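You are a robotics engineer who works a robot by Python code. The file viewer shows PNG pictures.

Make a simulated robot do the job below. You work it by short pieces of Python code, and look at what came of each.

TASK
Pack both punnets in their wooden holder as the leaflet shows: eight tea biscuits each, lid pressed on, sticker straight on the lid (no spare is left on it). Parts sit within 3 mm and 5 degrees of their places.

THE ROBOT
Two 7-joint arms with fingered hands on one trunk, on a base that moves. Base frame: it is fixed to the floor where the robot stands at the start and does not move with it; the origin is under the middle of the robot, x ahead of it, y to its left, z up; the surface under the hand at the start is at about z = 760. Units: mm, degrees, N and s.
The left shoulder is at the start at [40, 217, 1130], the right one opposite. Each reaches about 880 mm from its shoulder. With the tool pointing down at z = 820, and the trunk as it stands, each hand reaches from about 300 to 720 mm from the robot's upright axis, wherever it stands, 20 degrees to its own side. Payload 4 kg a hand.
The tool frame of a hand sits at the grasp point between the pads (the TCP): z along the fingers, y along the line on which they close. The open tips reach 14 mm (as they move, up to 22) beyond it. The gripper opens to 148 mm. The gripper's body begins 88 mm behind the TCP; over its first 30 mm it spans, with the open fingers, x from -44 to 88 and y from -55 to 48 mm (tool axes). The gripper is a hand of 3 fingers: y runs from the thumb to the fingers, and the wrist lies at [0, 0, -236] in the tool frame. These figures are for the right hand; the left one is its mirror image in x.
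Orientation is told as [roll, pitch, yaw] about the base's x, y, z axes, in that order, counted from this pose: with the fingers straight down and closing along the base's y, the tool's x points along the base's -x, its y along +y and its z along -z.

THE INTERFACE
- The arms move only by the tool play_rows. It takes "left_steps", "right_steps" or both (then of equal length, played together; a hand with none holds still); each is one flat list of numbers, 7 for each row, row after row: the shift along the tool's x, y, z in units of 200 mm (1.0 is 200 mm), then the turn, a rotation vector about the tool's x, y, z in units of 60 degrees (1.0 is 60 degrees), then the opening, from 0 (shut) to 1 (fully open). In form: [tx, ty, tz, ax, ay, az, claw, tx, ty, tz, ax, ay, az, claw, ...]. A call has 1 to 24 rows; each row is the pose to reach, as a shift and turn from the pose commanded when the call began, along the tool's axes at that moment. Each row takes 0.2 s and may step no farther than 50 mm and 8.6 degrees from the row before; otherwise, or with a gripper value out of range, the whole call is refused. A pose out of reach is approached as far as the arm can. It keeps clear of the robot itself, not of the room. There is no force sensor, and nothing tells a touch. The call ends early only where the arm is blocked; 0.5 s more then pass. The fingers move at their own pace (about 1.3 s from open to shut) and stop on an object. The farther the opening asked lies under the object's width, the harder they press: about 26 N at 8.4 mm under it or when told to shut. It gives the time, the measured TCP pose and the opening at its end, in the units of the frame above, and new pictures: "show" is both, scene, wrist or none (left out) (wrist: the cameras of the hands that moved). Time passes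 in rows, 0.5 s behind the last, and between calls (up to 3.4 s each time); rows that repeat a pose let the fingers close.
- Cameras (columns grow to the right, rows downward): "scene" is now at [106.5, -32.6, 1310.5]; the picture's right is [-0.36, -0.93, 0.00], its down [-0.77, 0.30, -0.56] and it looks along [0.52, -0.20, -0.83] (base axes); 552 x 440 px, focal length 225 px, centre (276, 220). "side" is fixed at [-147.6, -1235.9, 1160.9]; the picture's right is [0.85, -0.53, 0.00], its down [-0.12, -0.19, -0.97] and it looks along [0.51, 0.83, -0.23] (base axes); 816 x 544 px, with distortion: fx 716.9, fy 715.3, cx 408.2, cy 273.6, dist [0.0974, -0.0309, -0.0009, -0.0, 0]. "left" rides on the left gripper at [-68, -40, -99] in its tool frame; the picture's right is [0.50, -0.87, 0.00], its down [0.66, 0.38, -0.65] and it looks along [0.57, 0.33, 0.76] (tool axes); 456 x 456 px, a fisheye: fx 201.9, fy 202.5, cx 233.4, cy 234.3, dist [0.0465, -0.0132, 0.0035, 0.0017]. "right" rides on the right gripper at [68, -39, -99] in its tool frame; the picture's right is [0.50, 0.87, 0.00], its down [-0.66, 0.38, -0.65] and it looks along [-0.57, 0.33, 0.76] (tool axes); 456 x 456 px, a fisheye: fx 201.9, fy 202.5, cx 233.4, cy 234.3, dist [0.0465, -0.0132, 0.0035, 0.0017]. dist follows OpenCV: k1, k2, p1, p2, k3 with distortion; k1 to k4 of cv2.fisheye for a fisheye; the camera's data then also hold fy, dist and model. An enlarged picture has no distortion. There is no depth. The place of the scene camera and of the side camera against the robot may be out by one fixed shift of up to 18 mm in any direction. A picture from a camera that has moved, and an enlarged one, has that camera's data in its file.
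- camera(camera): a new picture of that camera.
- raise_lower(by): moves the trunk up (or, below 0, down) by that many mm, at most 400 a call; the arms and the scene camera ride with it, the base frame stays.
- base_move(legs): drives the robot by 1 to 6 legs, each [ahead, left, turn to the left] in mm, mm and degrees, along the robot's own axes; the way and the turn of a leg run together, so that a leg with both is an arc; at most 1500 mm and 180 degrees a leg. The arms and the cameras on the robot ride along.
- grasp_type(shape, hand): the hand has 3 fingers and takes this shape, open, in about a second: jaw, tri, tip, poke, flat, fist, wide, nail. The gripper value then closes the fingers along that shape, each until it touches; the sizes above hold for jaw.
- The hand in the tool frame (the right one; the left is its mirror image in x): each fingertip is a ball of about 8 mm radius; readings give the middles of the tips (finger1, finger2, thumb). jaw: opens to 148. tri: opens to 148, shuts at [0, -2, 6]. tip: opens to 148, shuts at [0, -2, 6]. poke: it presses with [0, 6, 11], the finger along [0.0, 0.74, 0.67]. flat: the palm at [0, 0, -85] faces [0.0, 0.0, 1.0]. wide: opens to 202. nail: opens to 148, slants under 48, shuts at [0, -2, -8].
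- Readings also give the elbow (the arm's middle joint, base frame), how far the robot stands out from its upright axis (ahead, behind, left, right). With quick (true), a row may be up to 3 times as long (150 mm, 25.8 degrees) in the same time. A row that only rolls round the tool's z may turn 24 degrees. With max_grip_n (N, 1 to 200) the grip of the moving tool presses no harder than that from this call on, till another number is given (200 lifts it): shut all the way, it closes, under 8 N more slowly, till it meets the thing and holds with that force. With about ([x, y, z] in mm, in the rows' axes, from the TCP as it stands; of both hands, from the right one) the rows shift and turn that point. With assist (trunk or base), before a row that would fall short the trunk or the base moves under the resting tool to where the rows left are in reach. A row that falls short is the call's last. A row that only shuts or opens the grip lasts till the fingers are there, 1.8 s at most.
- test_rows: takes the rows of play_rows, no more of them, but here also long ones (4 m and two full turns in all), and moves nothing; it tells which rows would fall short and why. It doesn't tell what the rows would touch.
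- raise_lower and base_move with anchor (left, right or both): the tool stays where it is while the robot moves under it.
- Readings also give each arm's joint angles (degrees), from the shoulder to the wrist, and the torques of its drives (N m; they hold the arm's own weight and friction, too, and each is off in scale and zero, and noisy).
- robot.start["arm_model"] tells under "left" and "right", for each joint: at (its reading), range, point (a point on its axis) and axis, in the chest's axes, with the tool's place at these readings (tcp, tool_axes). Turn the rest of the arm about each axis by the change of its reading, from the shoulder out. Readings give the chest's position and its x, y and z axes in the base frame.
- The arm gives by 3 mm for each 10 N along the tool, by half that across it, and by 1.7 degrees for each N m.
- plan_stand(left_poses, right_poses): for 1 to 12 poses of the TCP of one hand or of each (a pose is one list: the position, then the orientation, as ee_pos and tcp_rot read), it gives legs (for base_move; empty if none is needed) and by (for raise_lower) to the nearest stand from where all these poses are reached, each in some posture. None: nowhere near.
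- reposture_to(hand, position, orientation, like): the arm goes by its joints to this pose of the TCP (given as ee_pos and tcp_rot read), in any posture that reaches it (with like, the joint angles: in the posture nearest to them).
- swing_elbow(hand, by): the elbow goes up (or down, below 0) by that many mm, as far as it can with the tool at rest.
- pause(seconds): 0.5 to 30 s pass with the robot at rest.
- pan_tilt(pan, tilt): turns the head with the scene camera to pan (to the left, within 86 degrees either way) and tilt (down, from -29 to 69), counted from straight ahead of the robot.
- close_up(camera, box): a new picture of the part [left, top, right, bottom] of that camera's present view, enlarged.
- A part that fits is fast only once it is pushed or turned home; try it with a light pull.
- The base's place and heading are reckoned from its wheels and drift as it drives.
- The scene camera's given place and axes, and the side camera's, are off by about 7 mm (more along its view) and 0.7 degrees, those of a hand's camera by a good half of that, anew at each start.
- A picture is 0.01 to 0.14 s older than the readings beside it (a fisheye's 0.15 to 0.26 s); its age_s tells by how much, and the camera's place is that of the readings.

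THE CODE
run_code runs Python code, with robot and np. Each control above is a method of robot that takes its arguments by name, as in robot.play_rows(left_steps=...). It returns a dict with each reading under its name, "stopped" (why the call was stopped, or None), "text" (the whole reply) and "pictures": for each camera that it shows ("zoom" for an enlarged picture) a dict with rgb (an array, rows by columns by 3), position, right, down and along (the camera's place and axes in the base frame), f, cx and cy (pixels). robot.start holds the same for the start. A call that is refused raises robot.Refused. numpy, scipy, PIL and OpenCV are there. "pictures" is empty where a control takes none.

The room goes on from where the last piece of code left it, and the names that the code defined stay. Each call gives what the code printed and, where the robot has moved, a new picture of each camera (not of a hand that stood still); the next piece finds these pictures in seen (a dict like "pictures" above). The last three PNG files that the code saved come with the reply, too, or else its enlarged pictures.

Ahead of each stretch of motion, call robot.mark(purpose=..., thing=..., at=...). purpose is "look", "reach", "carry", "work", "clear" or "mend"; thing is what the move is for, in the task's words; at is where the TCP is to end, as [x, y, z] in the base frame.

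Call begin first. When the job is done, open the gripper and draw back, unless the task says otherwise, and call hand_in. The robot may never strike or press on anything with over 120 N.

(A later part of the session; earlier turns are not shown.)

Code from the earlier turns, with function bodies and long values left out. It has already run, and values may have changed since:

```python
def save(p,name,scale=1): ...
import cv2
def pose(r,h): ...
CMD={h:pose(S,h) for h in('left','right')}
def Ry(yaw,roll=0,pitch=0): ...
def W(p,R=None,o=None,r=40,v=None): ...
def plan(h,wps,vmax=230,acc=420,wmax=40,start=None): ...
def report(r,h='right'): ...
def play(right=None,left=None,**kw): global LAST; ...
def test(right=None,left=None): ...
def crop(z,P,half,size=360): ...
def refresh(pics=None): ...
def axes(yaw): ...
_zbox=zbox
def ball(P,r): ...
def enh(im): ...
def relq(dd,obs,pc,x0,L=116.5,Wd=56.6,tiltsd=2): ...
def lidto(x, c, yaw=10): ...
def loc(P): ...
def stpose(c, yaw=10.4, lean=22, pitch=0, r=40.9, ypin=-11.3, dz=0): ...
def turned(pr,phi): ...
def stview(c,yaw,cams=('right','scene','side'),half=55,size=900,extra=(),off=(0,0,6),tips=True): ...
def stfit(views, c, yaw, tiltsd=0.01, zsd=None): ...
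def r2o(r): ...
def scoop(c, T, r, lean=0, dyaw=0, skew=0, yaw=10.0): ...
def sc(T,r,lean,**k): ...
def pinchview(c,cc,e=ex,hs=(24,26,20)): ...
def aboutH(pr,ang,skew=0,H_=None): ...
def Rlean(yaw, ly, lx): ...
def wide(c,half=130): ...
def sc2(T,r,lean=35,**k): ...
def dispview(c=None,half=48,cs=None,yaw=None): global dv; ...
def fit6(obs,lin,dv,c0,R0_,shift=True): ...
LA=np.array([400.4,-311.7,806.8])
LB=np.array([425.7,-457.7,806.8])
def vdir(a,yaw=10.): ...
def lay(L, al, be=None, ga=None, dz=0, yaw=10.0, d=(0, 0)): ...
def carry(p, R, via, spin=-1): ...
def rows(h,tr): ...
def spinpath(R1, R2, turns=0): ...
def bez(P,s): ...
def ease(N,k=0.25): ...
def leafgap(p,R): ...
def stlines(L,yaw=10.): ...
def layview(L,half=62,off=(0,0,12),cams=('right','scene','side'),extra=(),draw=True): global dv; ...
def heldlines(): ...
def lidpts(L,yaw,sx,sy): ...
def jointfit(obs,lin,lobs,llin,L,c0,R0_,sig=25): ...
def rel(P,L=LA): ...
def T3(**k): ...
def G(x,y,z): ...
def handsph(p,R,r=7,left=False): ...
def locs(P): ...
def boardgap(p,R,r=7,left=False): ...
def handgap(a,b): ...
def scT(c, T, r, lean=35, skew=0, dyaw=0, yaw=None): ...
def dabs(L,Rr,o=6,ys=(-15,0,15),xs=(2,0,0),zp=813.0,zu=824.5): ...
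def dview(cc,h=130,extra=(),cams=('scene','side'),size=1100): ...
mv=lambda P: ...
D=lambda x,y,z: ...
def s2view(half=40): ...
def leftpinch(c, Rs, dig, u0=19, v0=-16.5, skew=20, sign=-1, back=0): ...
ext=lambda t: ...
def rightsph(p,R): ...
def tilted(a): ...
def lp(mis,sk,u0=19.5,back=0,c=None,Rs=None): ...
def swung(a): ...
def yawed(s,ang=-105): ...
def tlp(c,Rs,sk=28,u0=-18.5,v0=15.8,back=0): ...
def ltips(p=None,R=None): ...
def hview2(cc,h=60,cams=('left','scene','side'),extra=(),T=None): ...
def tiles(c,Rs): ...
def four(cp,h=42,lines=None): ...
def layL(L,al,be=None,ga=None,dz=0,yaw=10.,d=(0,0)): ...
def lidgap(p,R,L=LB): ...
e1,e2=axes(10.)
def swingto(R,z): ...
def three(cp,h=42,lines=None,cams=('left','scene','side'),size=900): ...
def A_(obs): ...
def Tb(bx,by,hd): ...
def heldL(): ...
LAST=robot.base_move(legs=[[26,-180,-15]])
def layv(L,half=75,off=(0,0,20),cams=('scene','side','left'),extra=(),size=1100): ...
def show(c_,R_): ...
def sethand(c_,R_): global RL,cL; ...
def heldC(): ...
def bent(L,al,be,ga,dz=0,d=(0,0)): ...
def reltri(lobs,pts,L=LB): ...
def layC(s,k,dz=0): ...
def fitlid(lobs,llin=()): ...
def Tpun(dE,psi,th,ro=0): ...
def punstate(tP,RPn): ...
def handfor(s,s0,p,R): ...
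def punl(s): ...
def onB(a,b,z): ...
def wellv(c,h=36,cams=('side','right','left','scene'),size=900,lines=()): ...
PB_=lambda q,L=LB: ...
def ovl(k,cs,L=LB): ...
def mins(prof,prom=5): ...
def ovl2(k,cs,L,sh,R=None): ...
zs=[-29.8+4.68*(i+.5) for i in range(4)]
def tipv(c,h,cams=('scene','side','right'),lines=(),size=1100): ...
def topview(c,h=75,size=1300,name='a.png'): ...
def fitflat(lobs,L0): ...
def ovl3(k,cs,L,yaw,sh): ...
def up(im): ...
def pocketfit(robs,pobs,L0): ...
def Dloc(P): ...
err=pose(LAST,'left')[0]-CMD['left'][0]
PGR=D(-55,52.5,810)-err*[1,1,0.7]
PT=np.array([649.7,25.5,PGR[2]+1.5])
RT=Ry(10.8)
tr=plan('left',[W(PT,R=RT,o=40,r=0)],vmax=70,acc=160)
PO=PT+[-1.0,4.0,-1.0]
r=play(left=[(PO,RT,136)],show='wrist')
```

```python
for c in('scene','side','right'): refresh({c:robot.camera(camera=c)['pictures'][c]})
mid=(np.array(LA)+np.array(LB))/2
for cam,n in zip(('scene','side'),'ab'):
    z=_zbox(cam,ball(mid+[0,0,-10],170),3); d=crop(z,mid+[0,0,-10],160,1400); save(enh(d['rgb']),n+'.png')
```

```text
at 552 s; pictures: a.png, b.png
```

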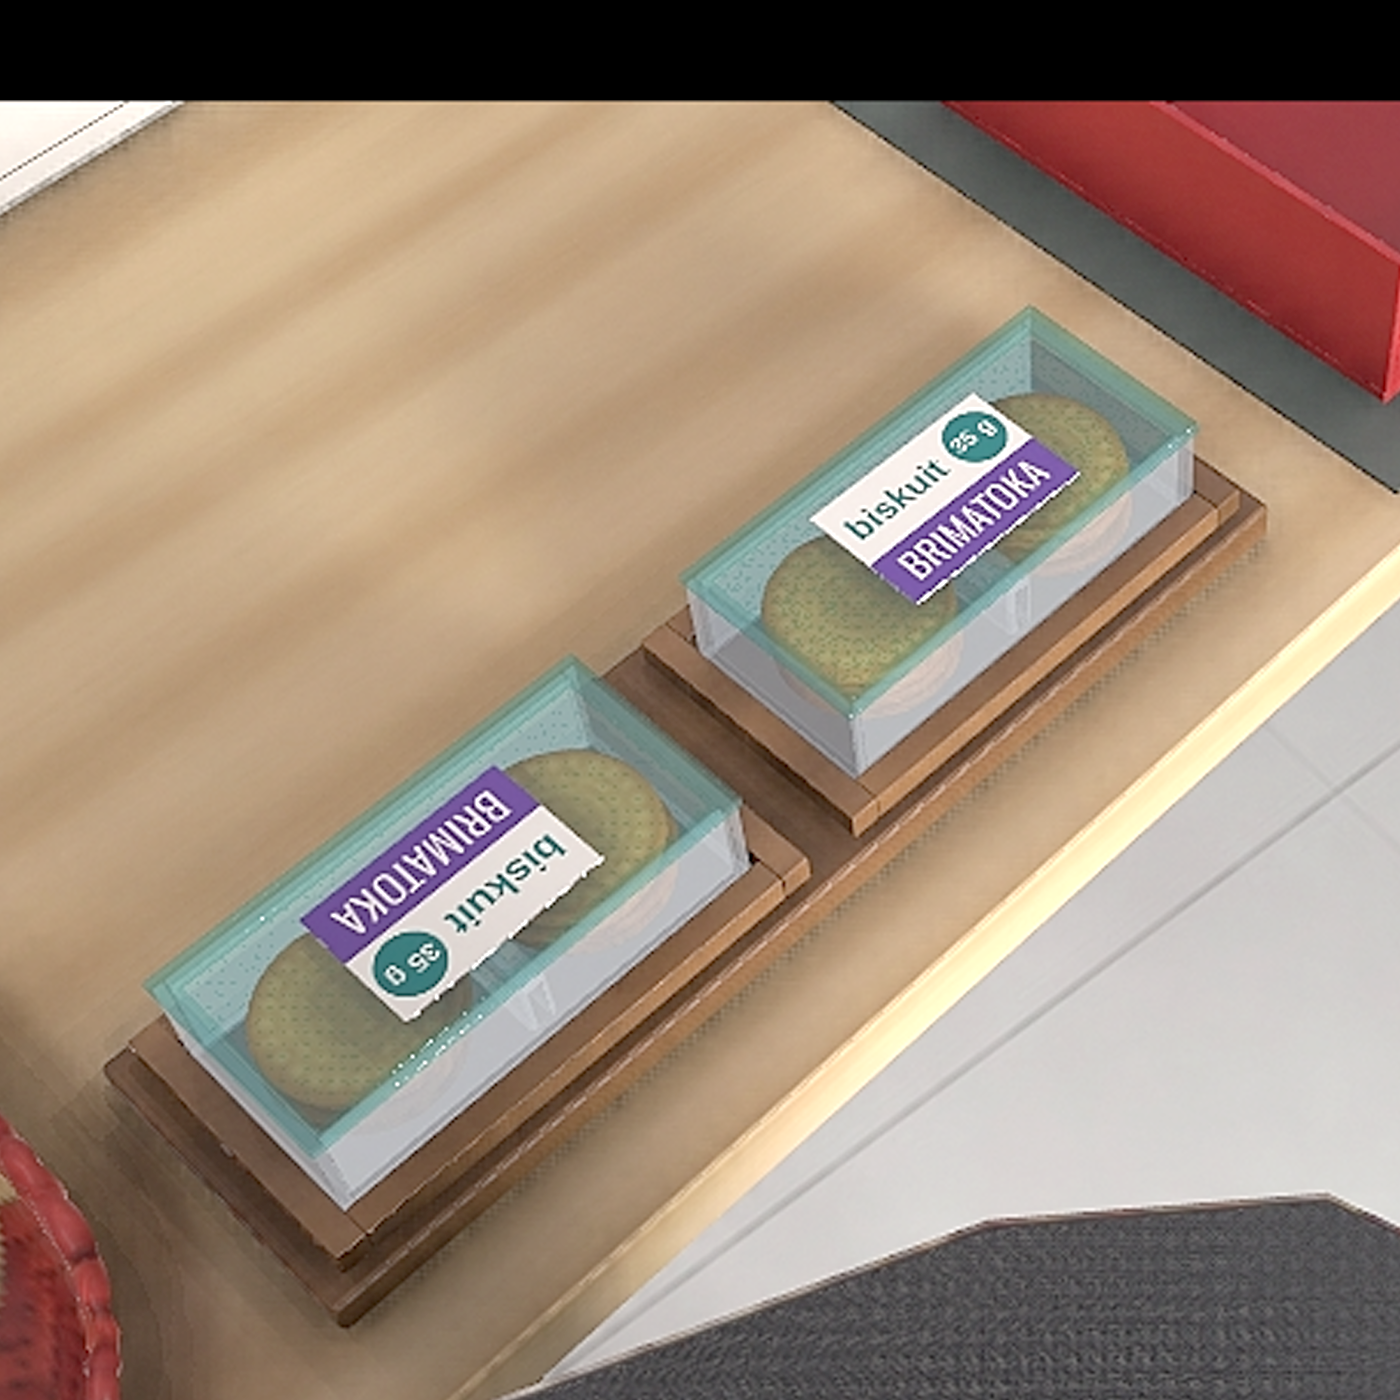

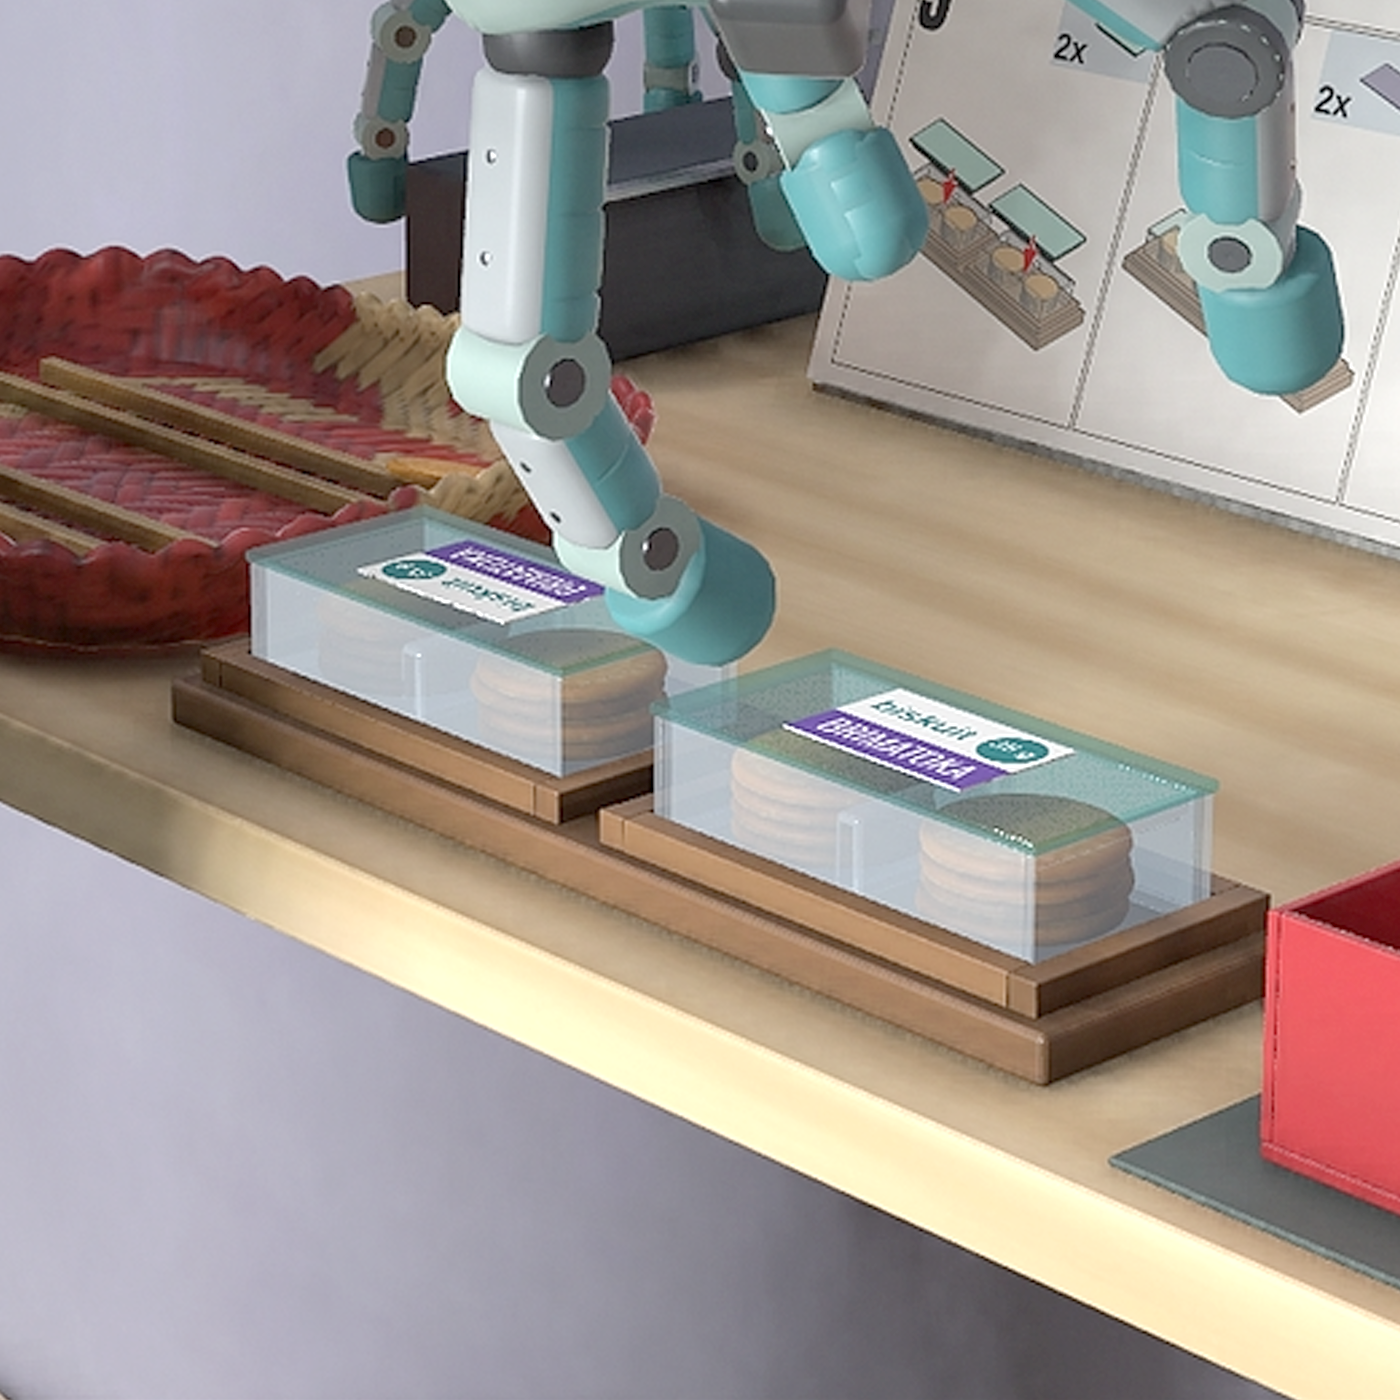

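```python
print(zs)
layv(np.array(LB),half=85,off=np.array([0,0,-10.]),cams=('scene','side'),size=1300)
```

```text
[-27.46, -22.78, -18.1, -13.420000000000002]
at 552 s; pictures: a.png, b.png
```

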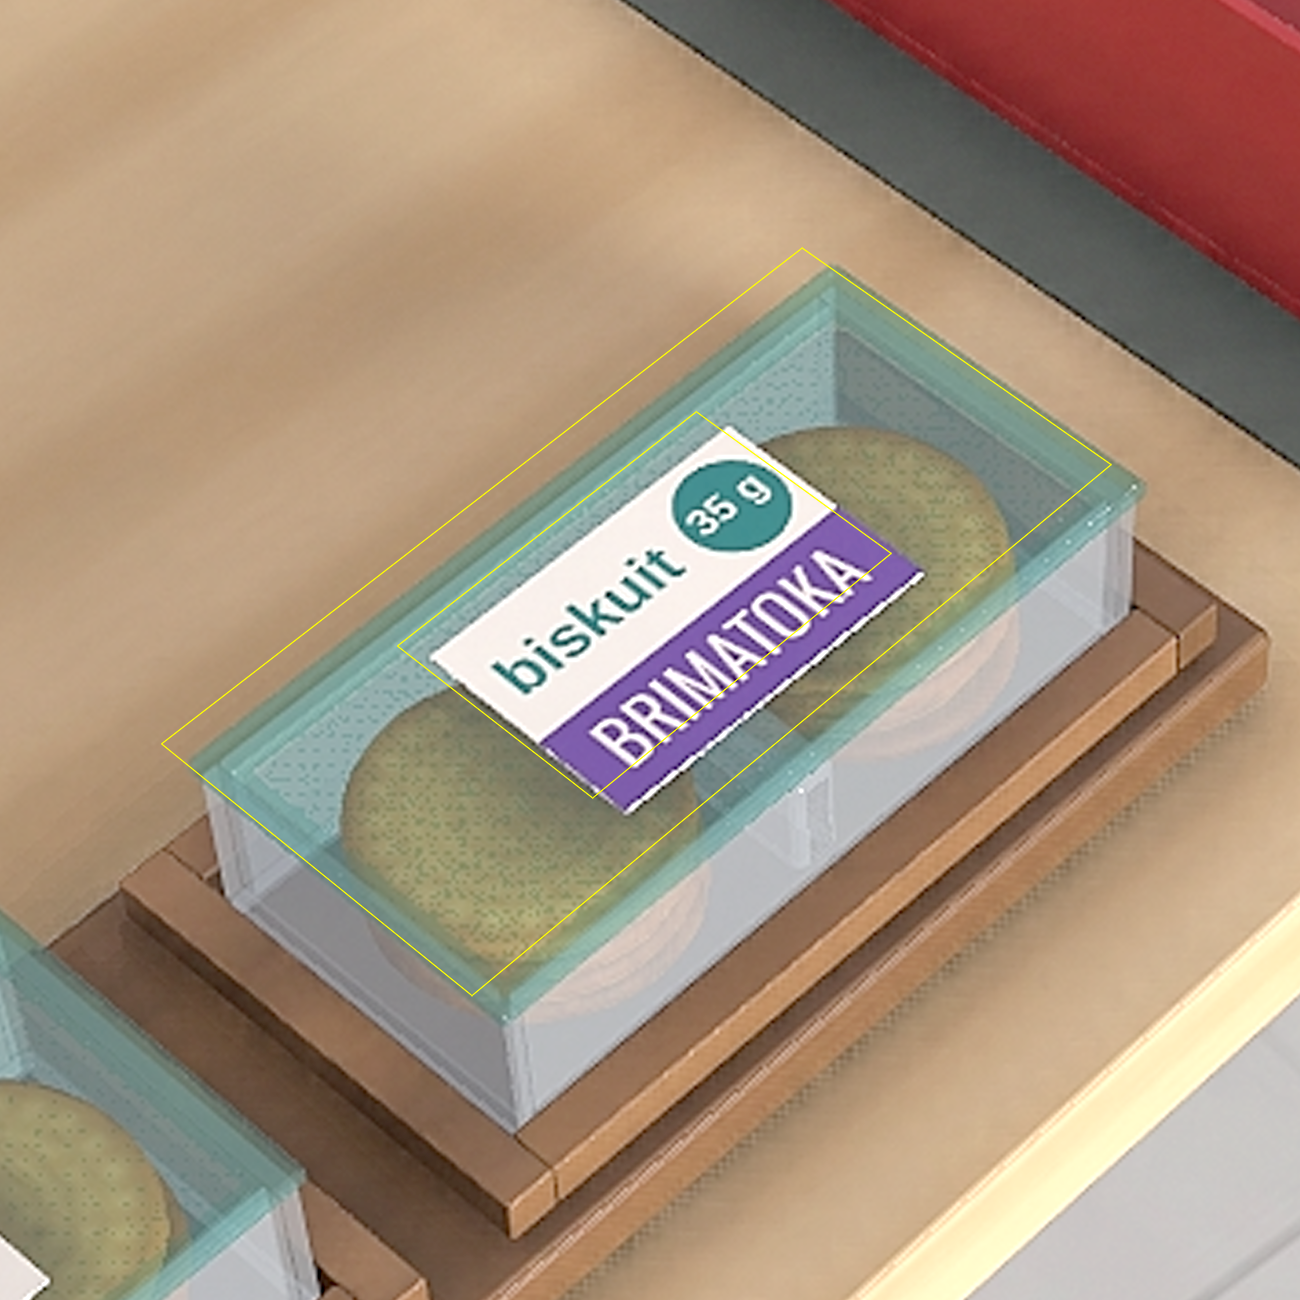

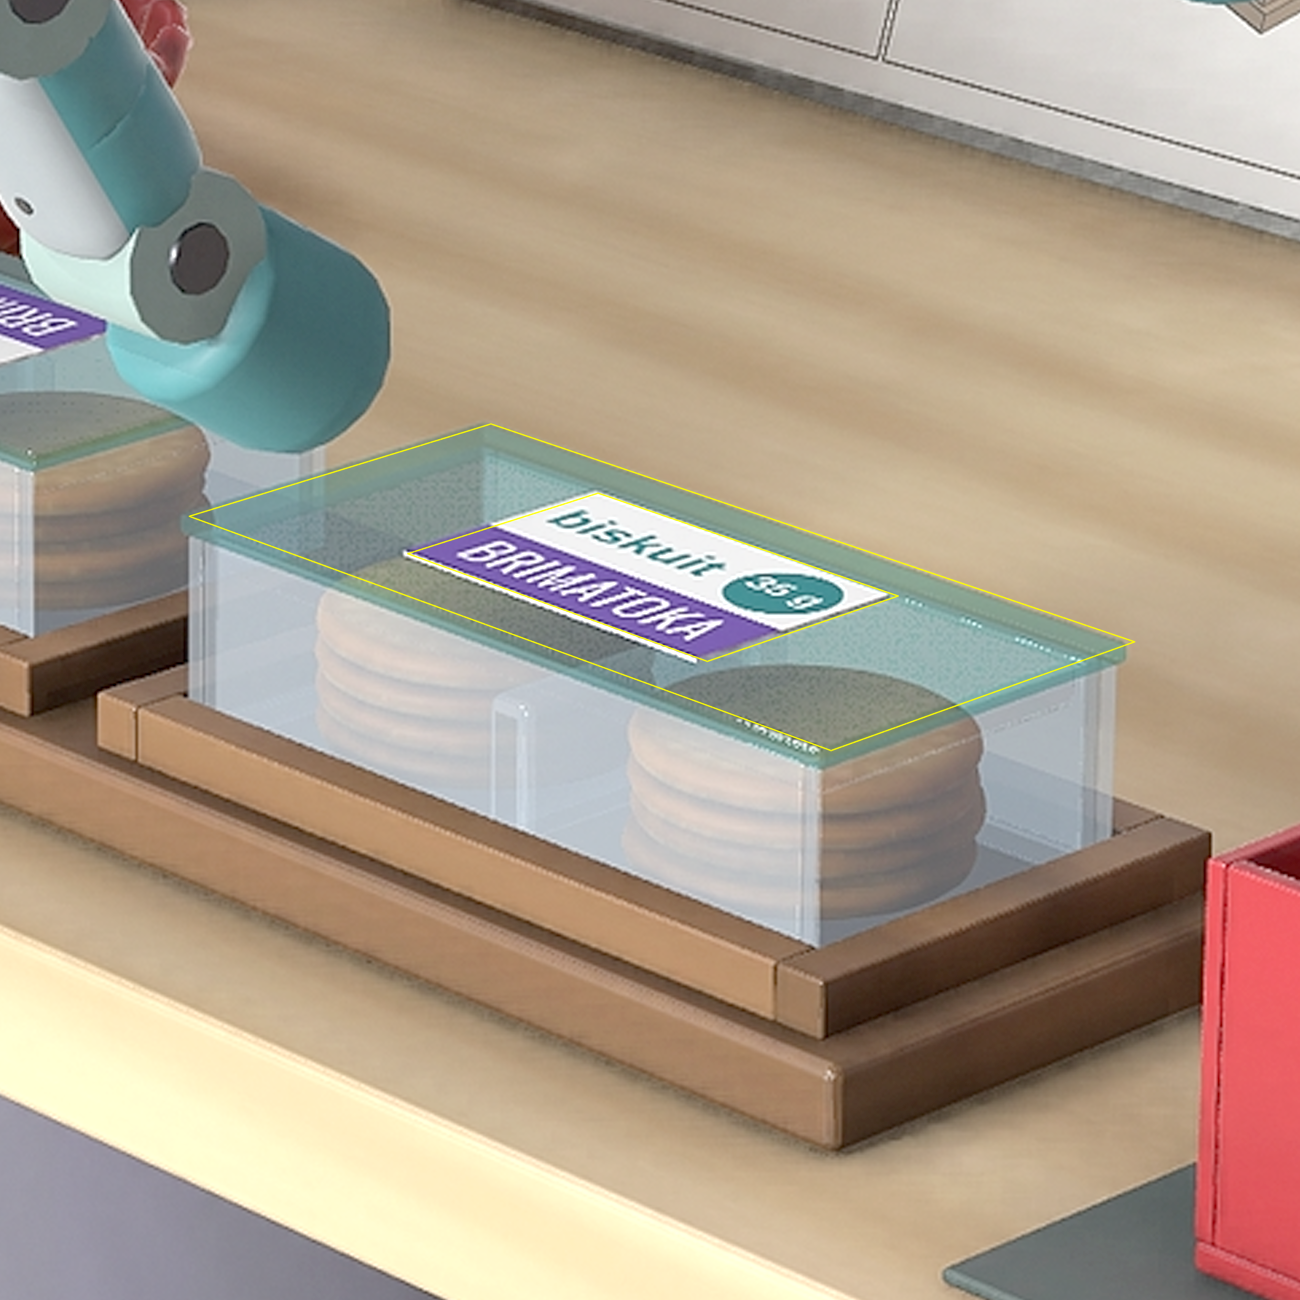

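```python
cs=[(0,s*29.7,z) for s in(1,-1) for z in zs]
print(axes(10.), e1,e2)
save(ovl3('scene',cs,np.array(LB),10.,np.array([33,17.])),'a.png')
save(ovl3('side',cs,np.array(LB),10.,np.array([-7,2.])),'b.png')
```

```text
(array([0.98, 0.17, 0.  ]), array([-0.17,  0.98,  0.  ])) [0.98 0.17 0.  ] [-0.17  0.98  0.  ]
at 552 s; pictures: a.png, b.png
```

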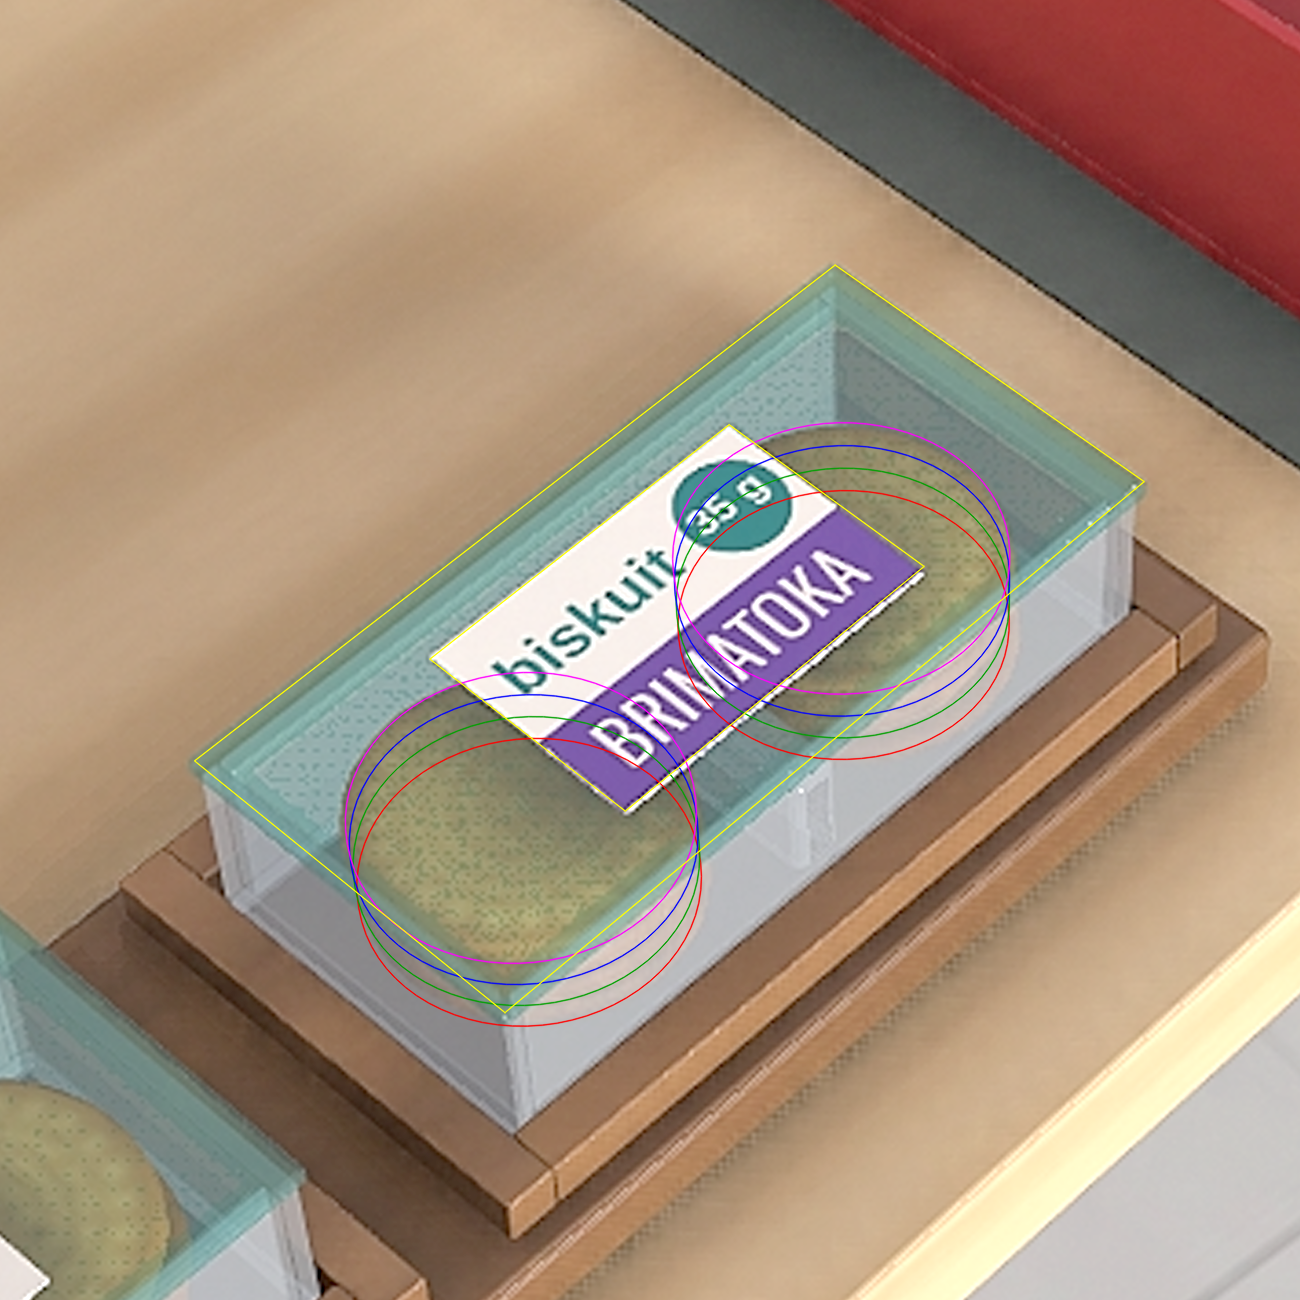

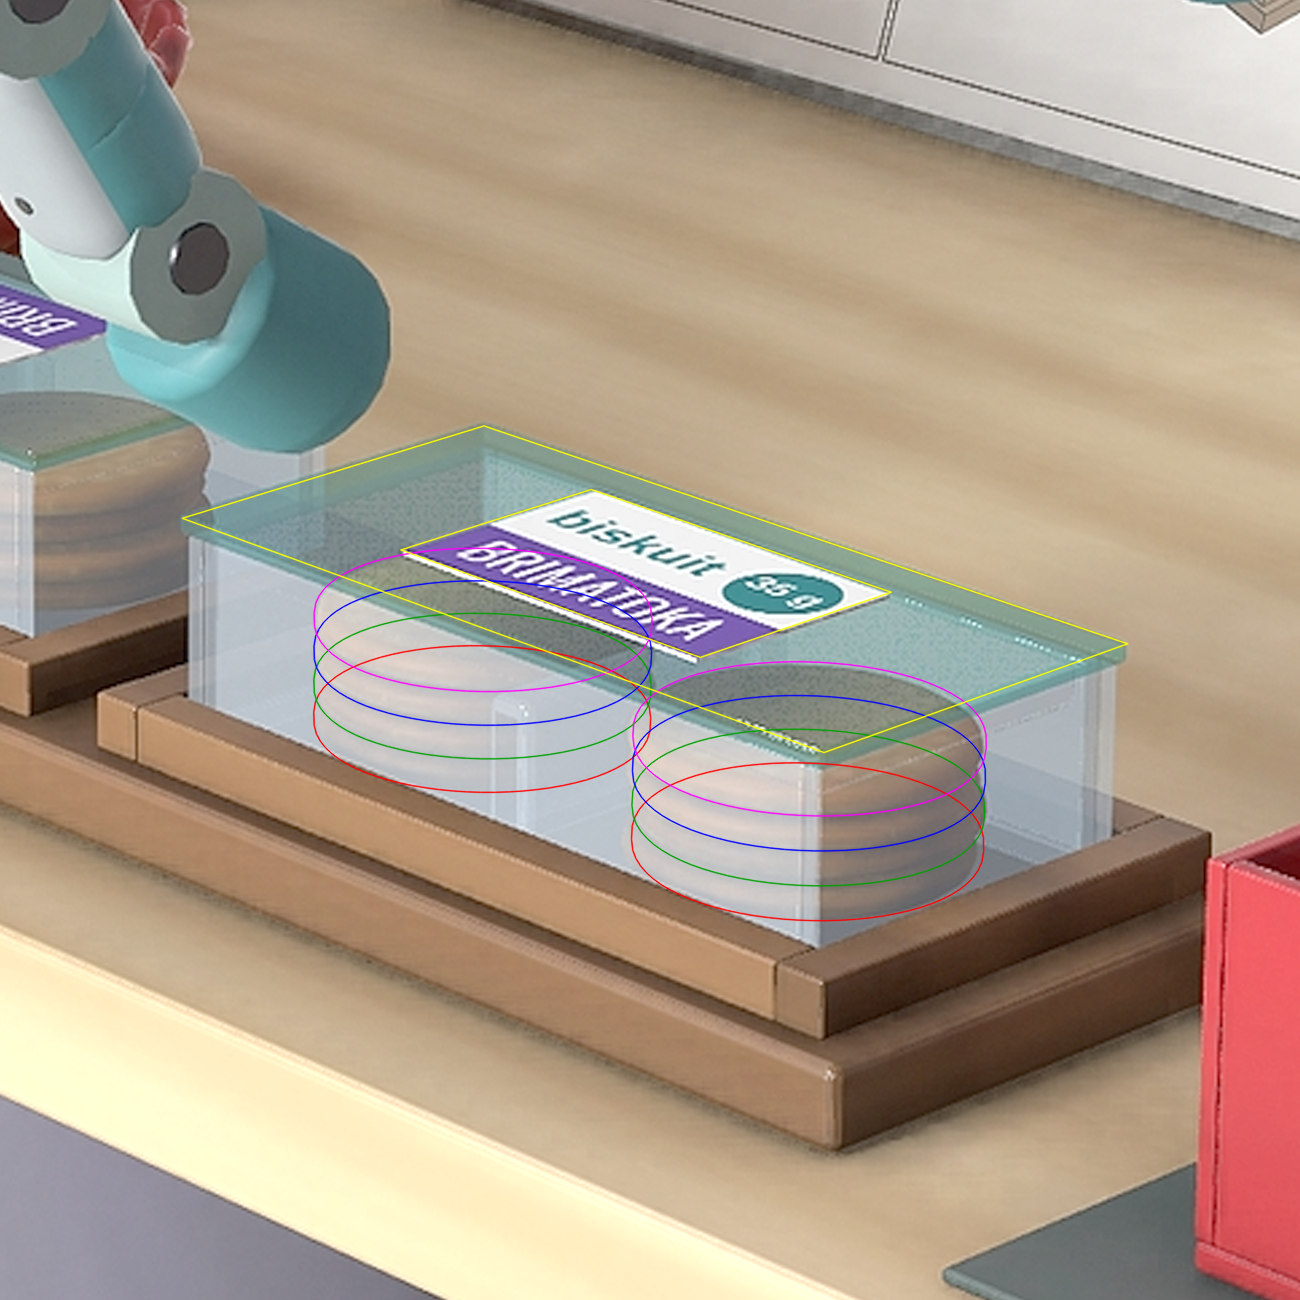

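```python
layv(np.array(LA),half=85,off=np.array([0,0,-10.]),cams=('scene','side'),size=1300)
save(ovl3('scene',cs,np.array(LA),10.,np.array([33,17.])),'a.png')
save(ovl3('side',cs,np.array(LA),10.,np.array([-3,2.])),'b.png')
```

```text
at 552 s; pictures: a.png, b.png
```

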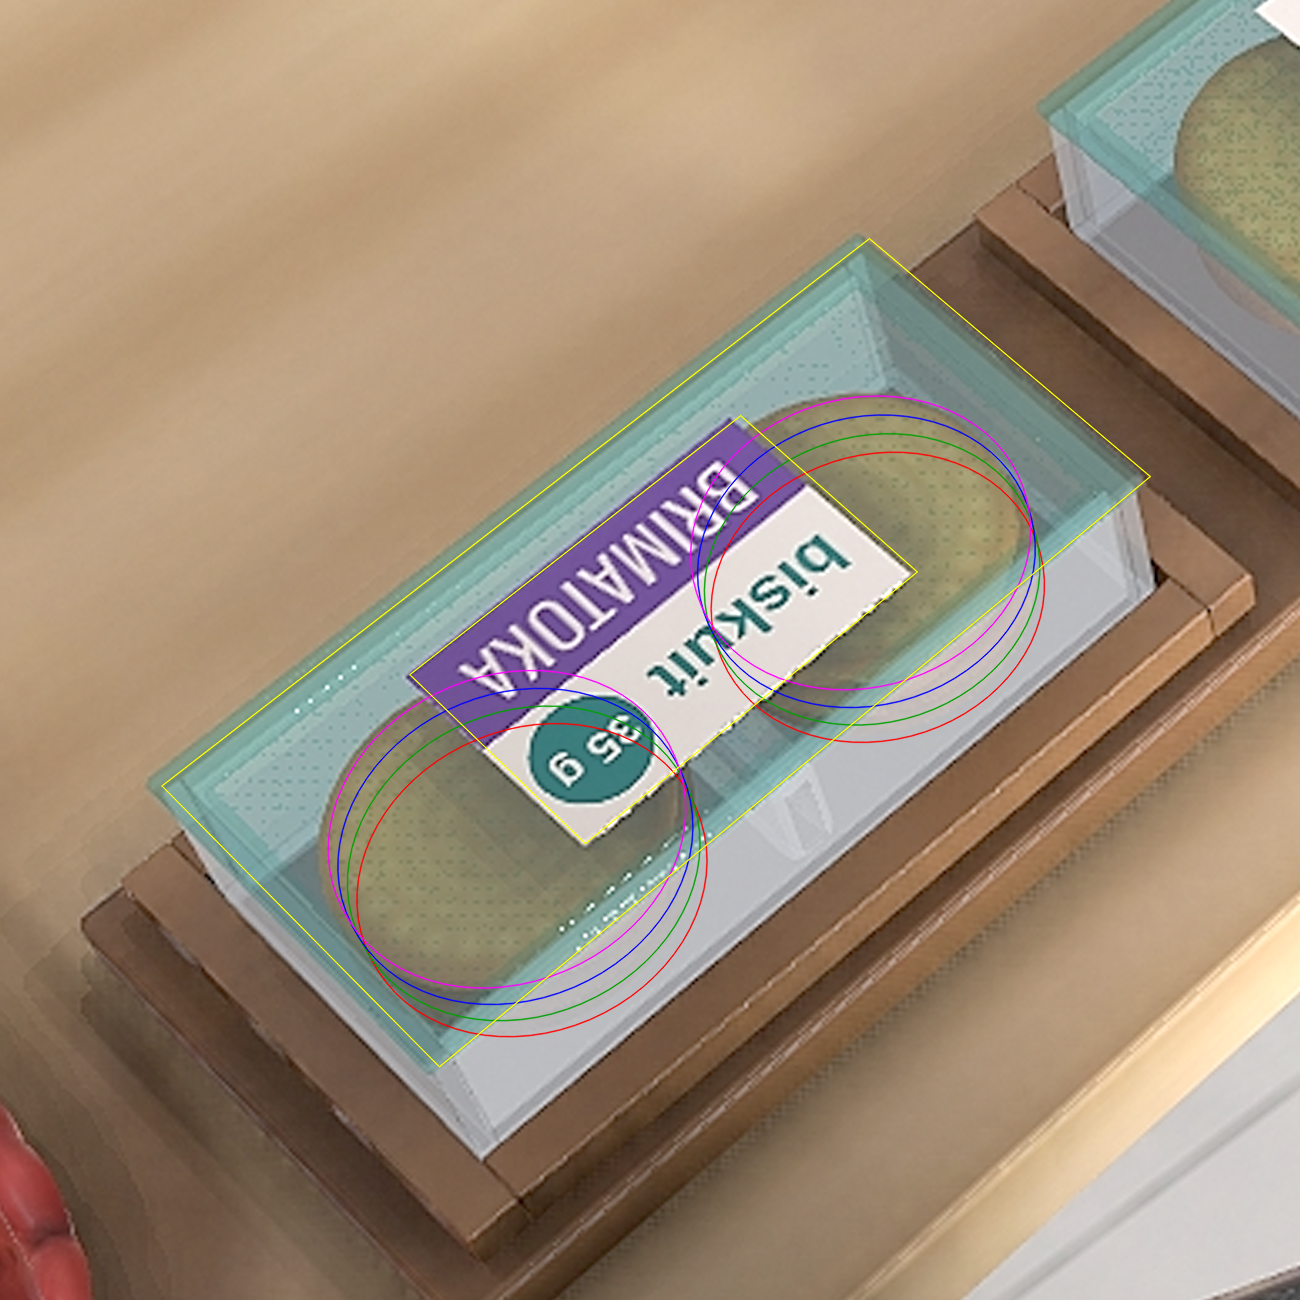

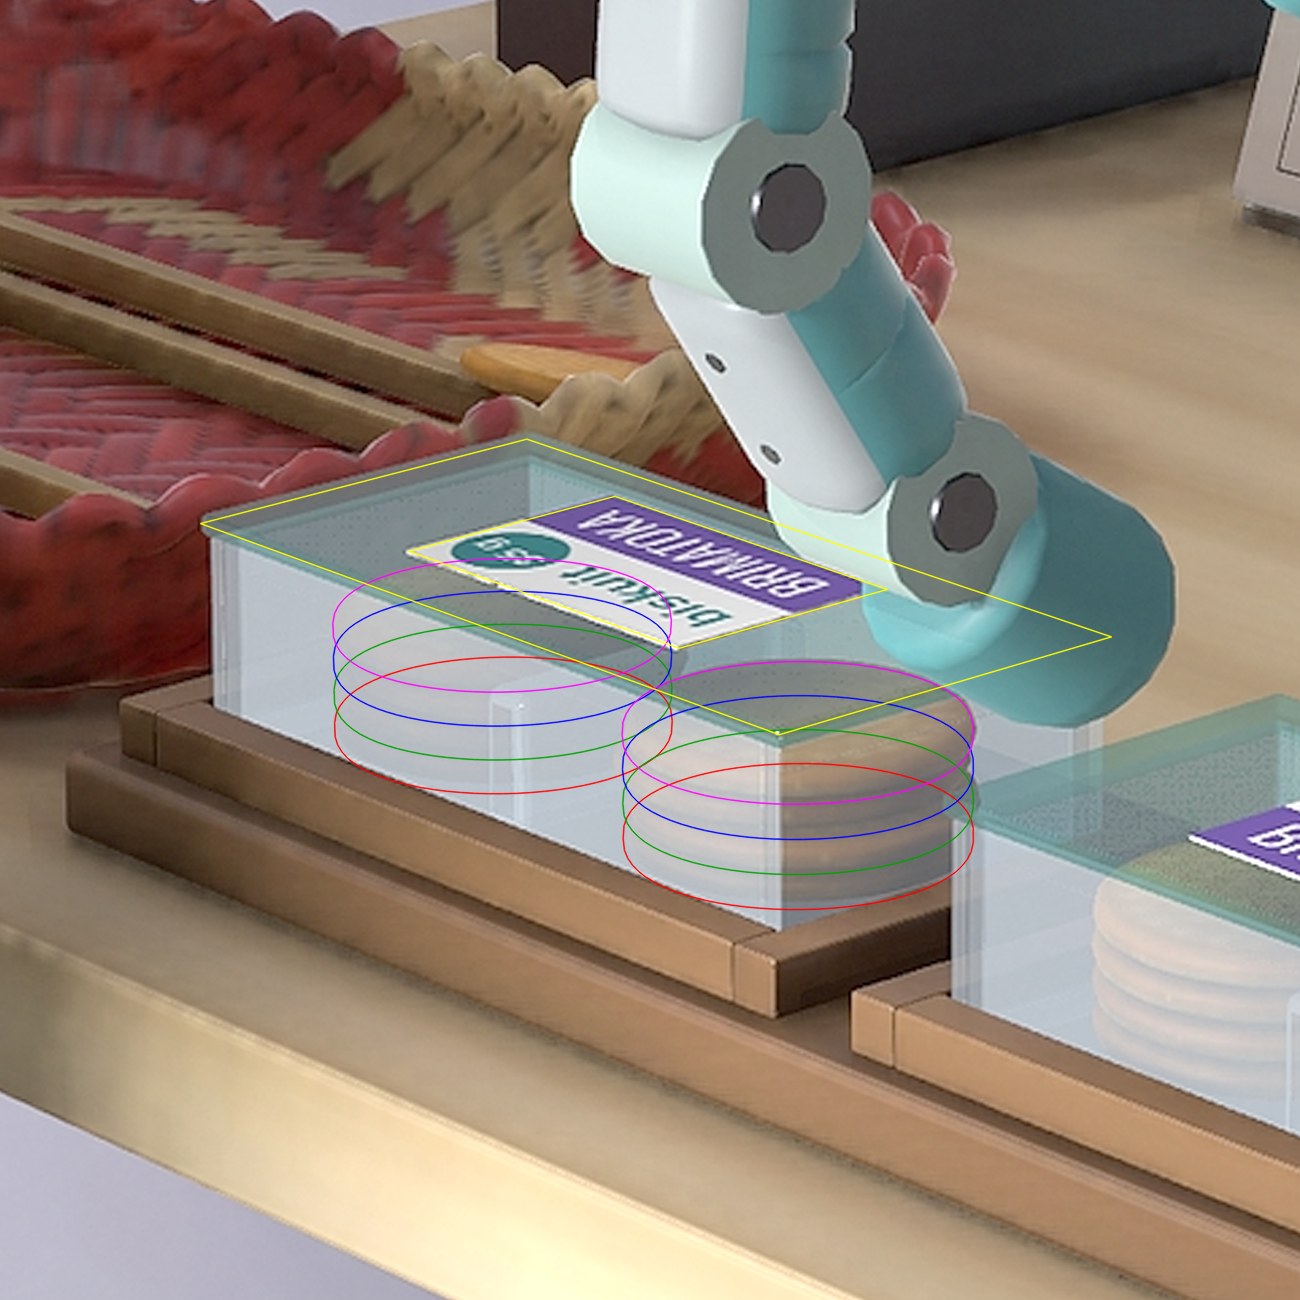

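```python
z=robot.close_up(camera='side',box=[490,250,650,350])['pictures']['zoom']; save(z['rgb'],'a.png')
z=robot.close_up(camera='scene',box=[130,105,230,190])['pictures']['zoom']; save(z['rgb'],'b.png')
z=robot.close_up(camera='scene',box=[0,40,230,225])['pictures']['zoom']; save(z['rgb'],'c.png')
```

```text
at 552 s; pictures: a.png, b.png, c.png
```

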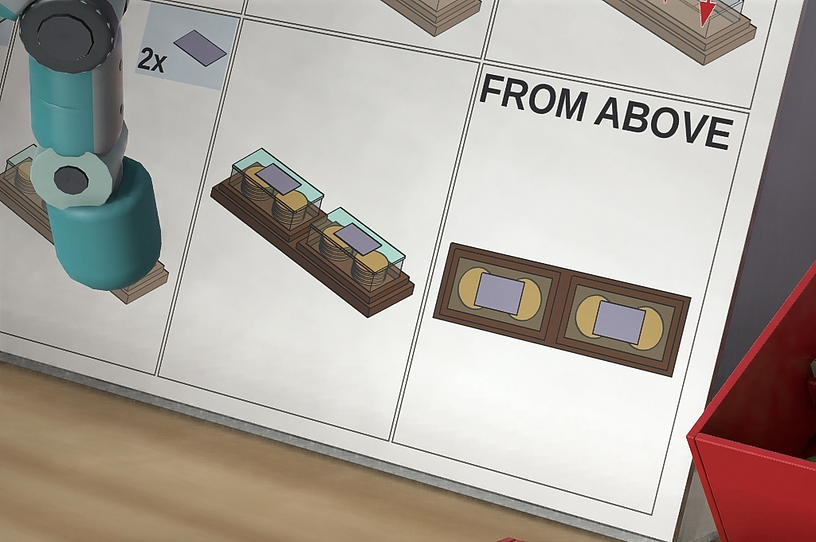

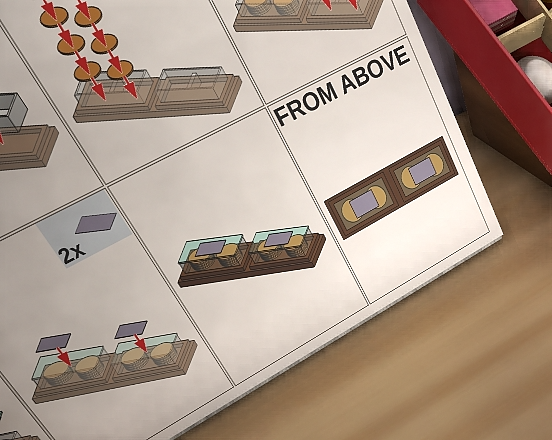

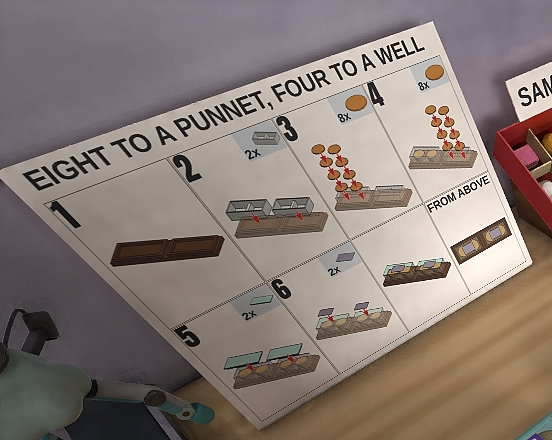

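```python
PEND=np.array([500.,70.,950.])
tr=plan('left',[W(PO+[0,0,36],R=RT,o=136,r=0,v=130),W(PO+[0,0,72],r=32),W(PEND,R=Ry(3),o=136,r=0)],vmax=230)
print([boardgap(p+[2,2,-2],R,r=76.5,left=True) for p,R,o in tr])
test(left=tr)
robot.mark(purpose='clear',thing='sticker dispenser',at=list(map(float,PEND)))
r=play(left=tr,show='both')
for c in('left','scene','side'): refresh({c:robot.camera(camera=c)['pictures'][c]})
dview(np.array([667,16,810.]),h=120,cams=('scene',))
```

```text
[(np.float64(18.2), np.float64(25.8)), (np.float64(18.9), np.float64(25.8)), (np.float64(22.0), np.float64(26.3)), (np.float64(48.1), np.float64(47.0)), (np.float64(81.1), np.float64(82.5)), (np.float64(114.0), np.float64(118.1)), (np.float64(144.0), np.float64(147.3)), (np.float64(162.7), np.float64(164.1)), (np.float64(169.0), np.float64(169.7))]
9 rows: every row is in reach
left fingertips at the last pose, as now bent (base frame): [[565.0, 115.0, 940.0], [435.0, 107.0, 940.0], [506.0, -9.0, 941.0]]
t 554.3 stopped None | left [502.4  72.  947.1] rpy [-0.1, -0.2, 2.9] w 137.0 | err [ 2.4  2.  -2.9] [-0.09 -0.2  -0.1 ]
   tips [[-65.7, 39.0, 6.3], [66.4, 37.7, 5.3], [0.6, -76.2, 5.9]] q [102.6, 69.4, -94.5, 113.6, -121.9, 116.1, -66.3] tq [11.36, -0.33, 7.84, -0.87, -0.13, -0.04, 0.08] chest [4.6, -183.4, 1124.8]
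at 554 s; pictures: scene, left, side, a.png
```

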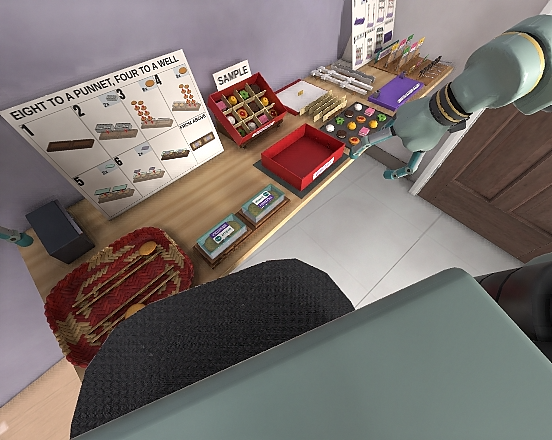

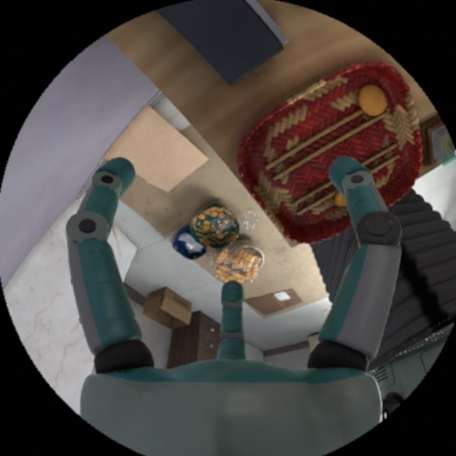

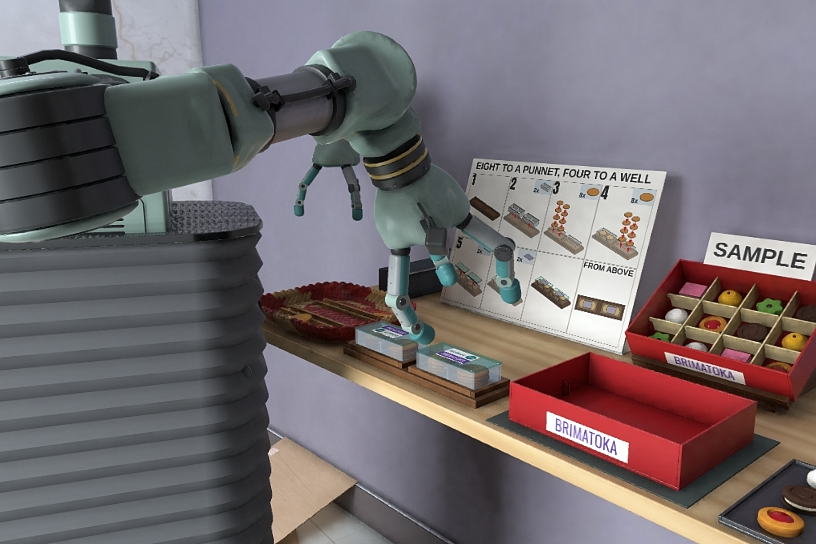

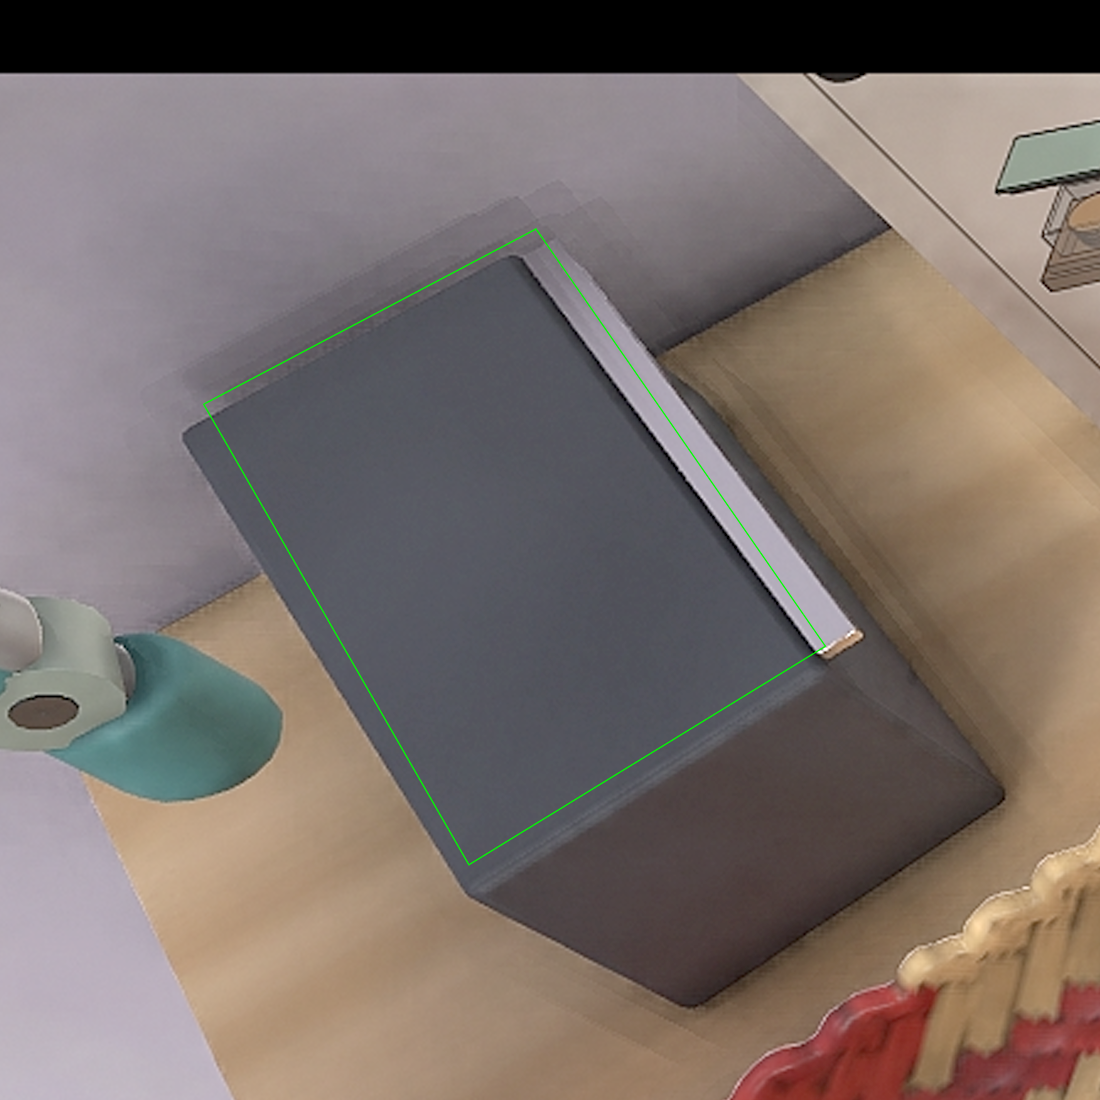

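```python
a=robot.start['pictures']['side']['rgb'] if 'pictures' in robot.start and 'side' in robot.start['pictures'] else None
b=robot.camera(camera='side')['pictures']['side']['rgb']
print(None if a is None else a.shape)
if a is not None:
    sl=(slice(140,544),slice(220,816))
    A=cv2.resize(np.ascontiguousarray(a[sl]),None,fx=2,fy=2,interpolation=cv2.INTER_CUBIC); B=cv2.resize(np.ascontiguousarray(b[sl]),None,fx=2,fy=2,interpolation=cv2.INTER_CUBIC)
    save(np.vstack([A,B]),'a.png'); save(((A.astype(int)+B)//2).astype(np.uint8),'b.png')
print(LAST['left_gripper'] if 'left_gripper' in LAST else [k for k in LAST if 'open' in k or 'grip' in k]); report(LAST,'right'); report(LAST,'left')
```

```text
(544, 816, 3)
[]
t 554.3 stopped None | right [ 271.9 -671.1  964.3] rpy [-16.1, -23.7, 39.4] w 89.8 | err [ 0.03 -1.7   0.8 ] [ 0.15 -0.13  0.33]
   tips [[44.2, 26.0, 6.3], [-46.7, 26.3, 6.0], [1.0, -53.5, 5.4]] q [100.6, 93.6, -89.5, 131.5, -117.7, 85.5, 53.4] tq [5.54, -2.8, 5.79, 0.09, -0.24, -0.33, -0.11] chest [4.6, -183.4, 1124.8]
t 554.3 stopped None | left [502.4  72.  947.1] rpy [-0.1, -0.2, 2.9] w 137.0 | err [ 2.4  2.  -2.9] [-0.09 -0.2  -0.1 ]
   tips [[-65.7, 39.0, 6.3], [66.4, 37.7, 5.3], [0.6, -76.2, 5.9]] q [102.6, 69.4, -94.5, 113.6, -121.9, 116.1, -66.3] tq [11.36, -0.33, 7.84, -0.87, -0.13, -0.04, 0.08] chest [4.6, -183.4, 1124.8]
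at 554 s; pictures: a.png, b.png
```

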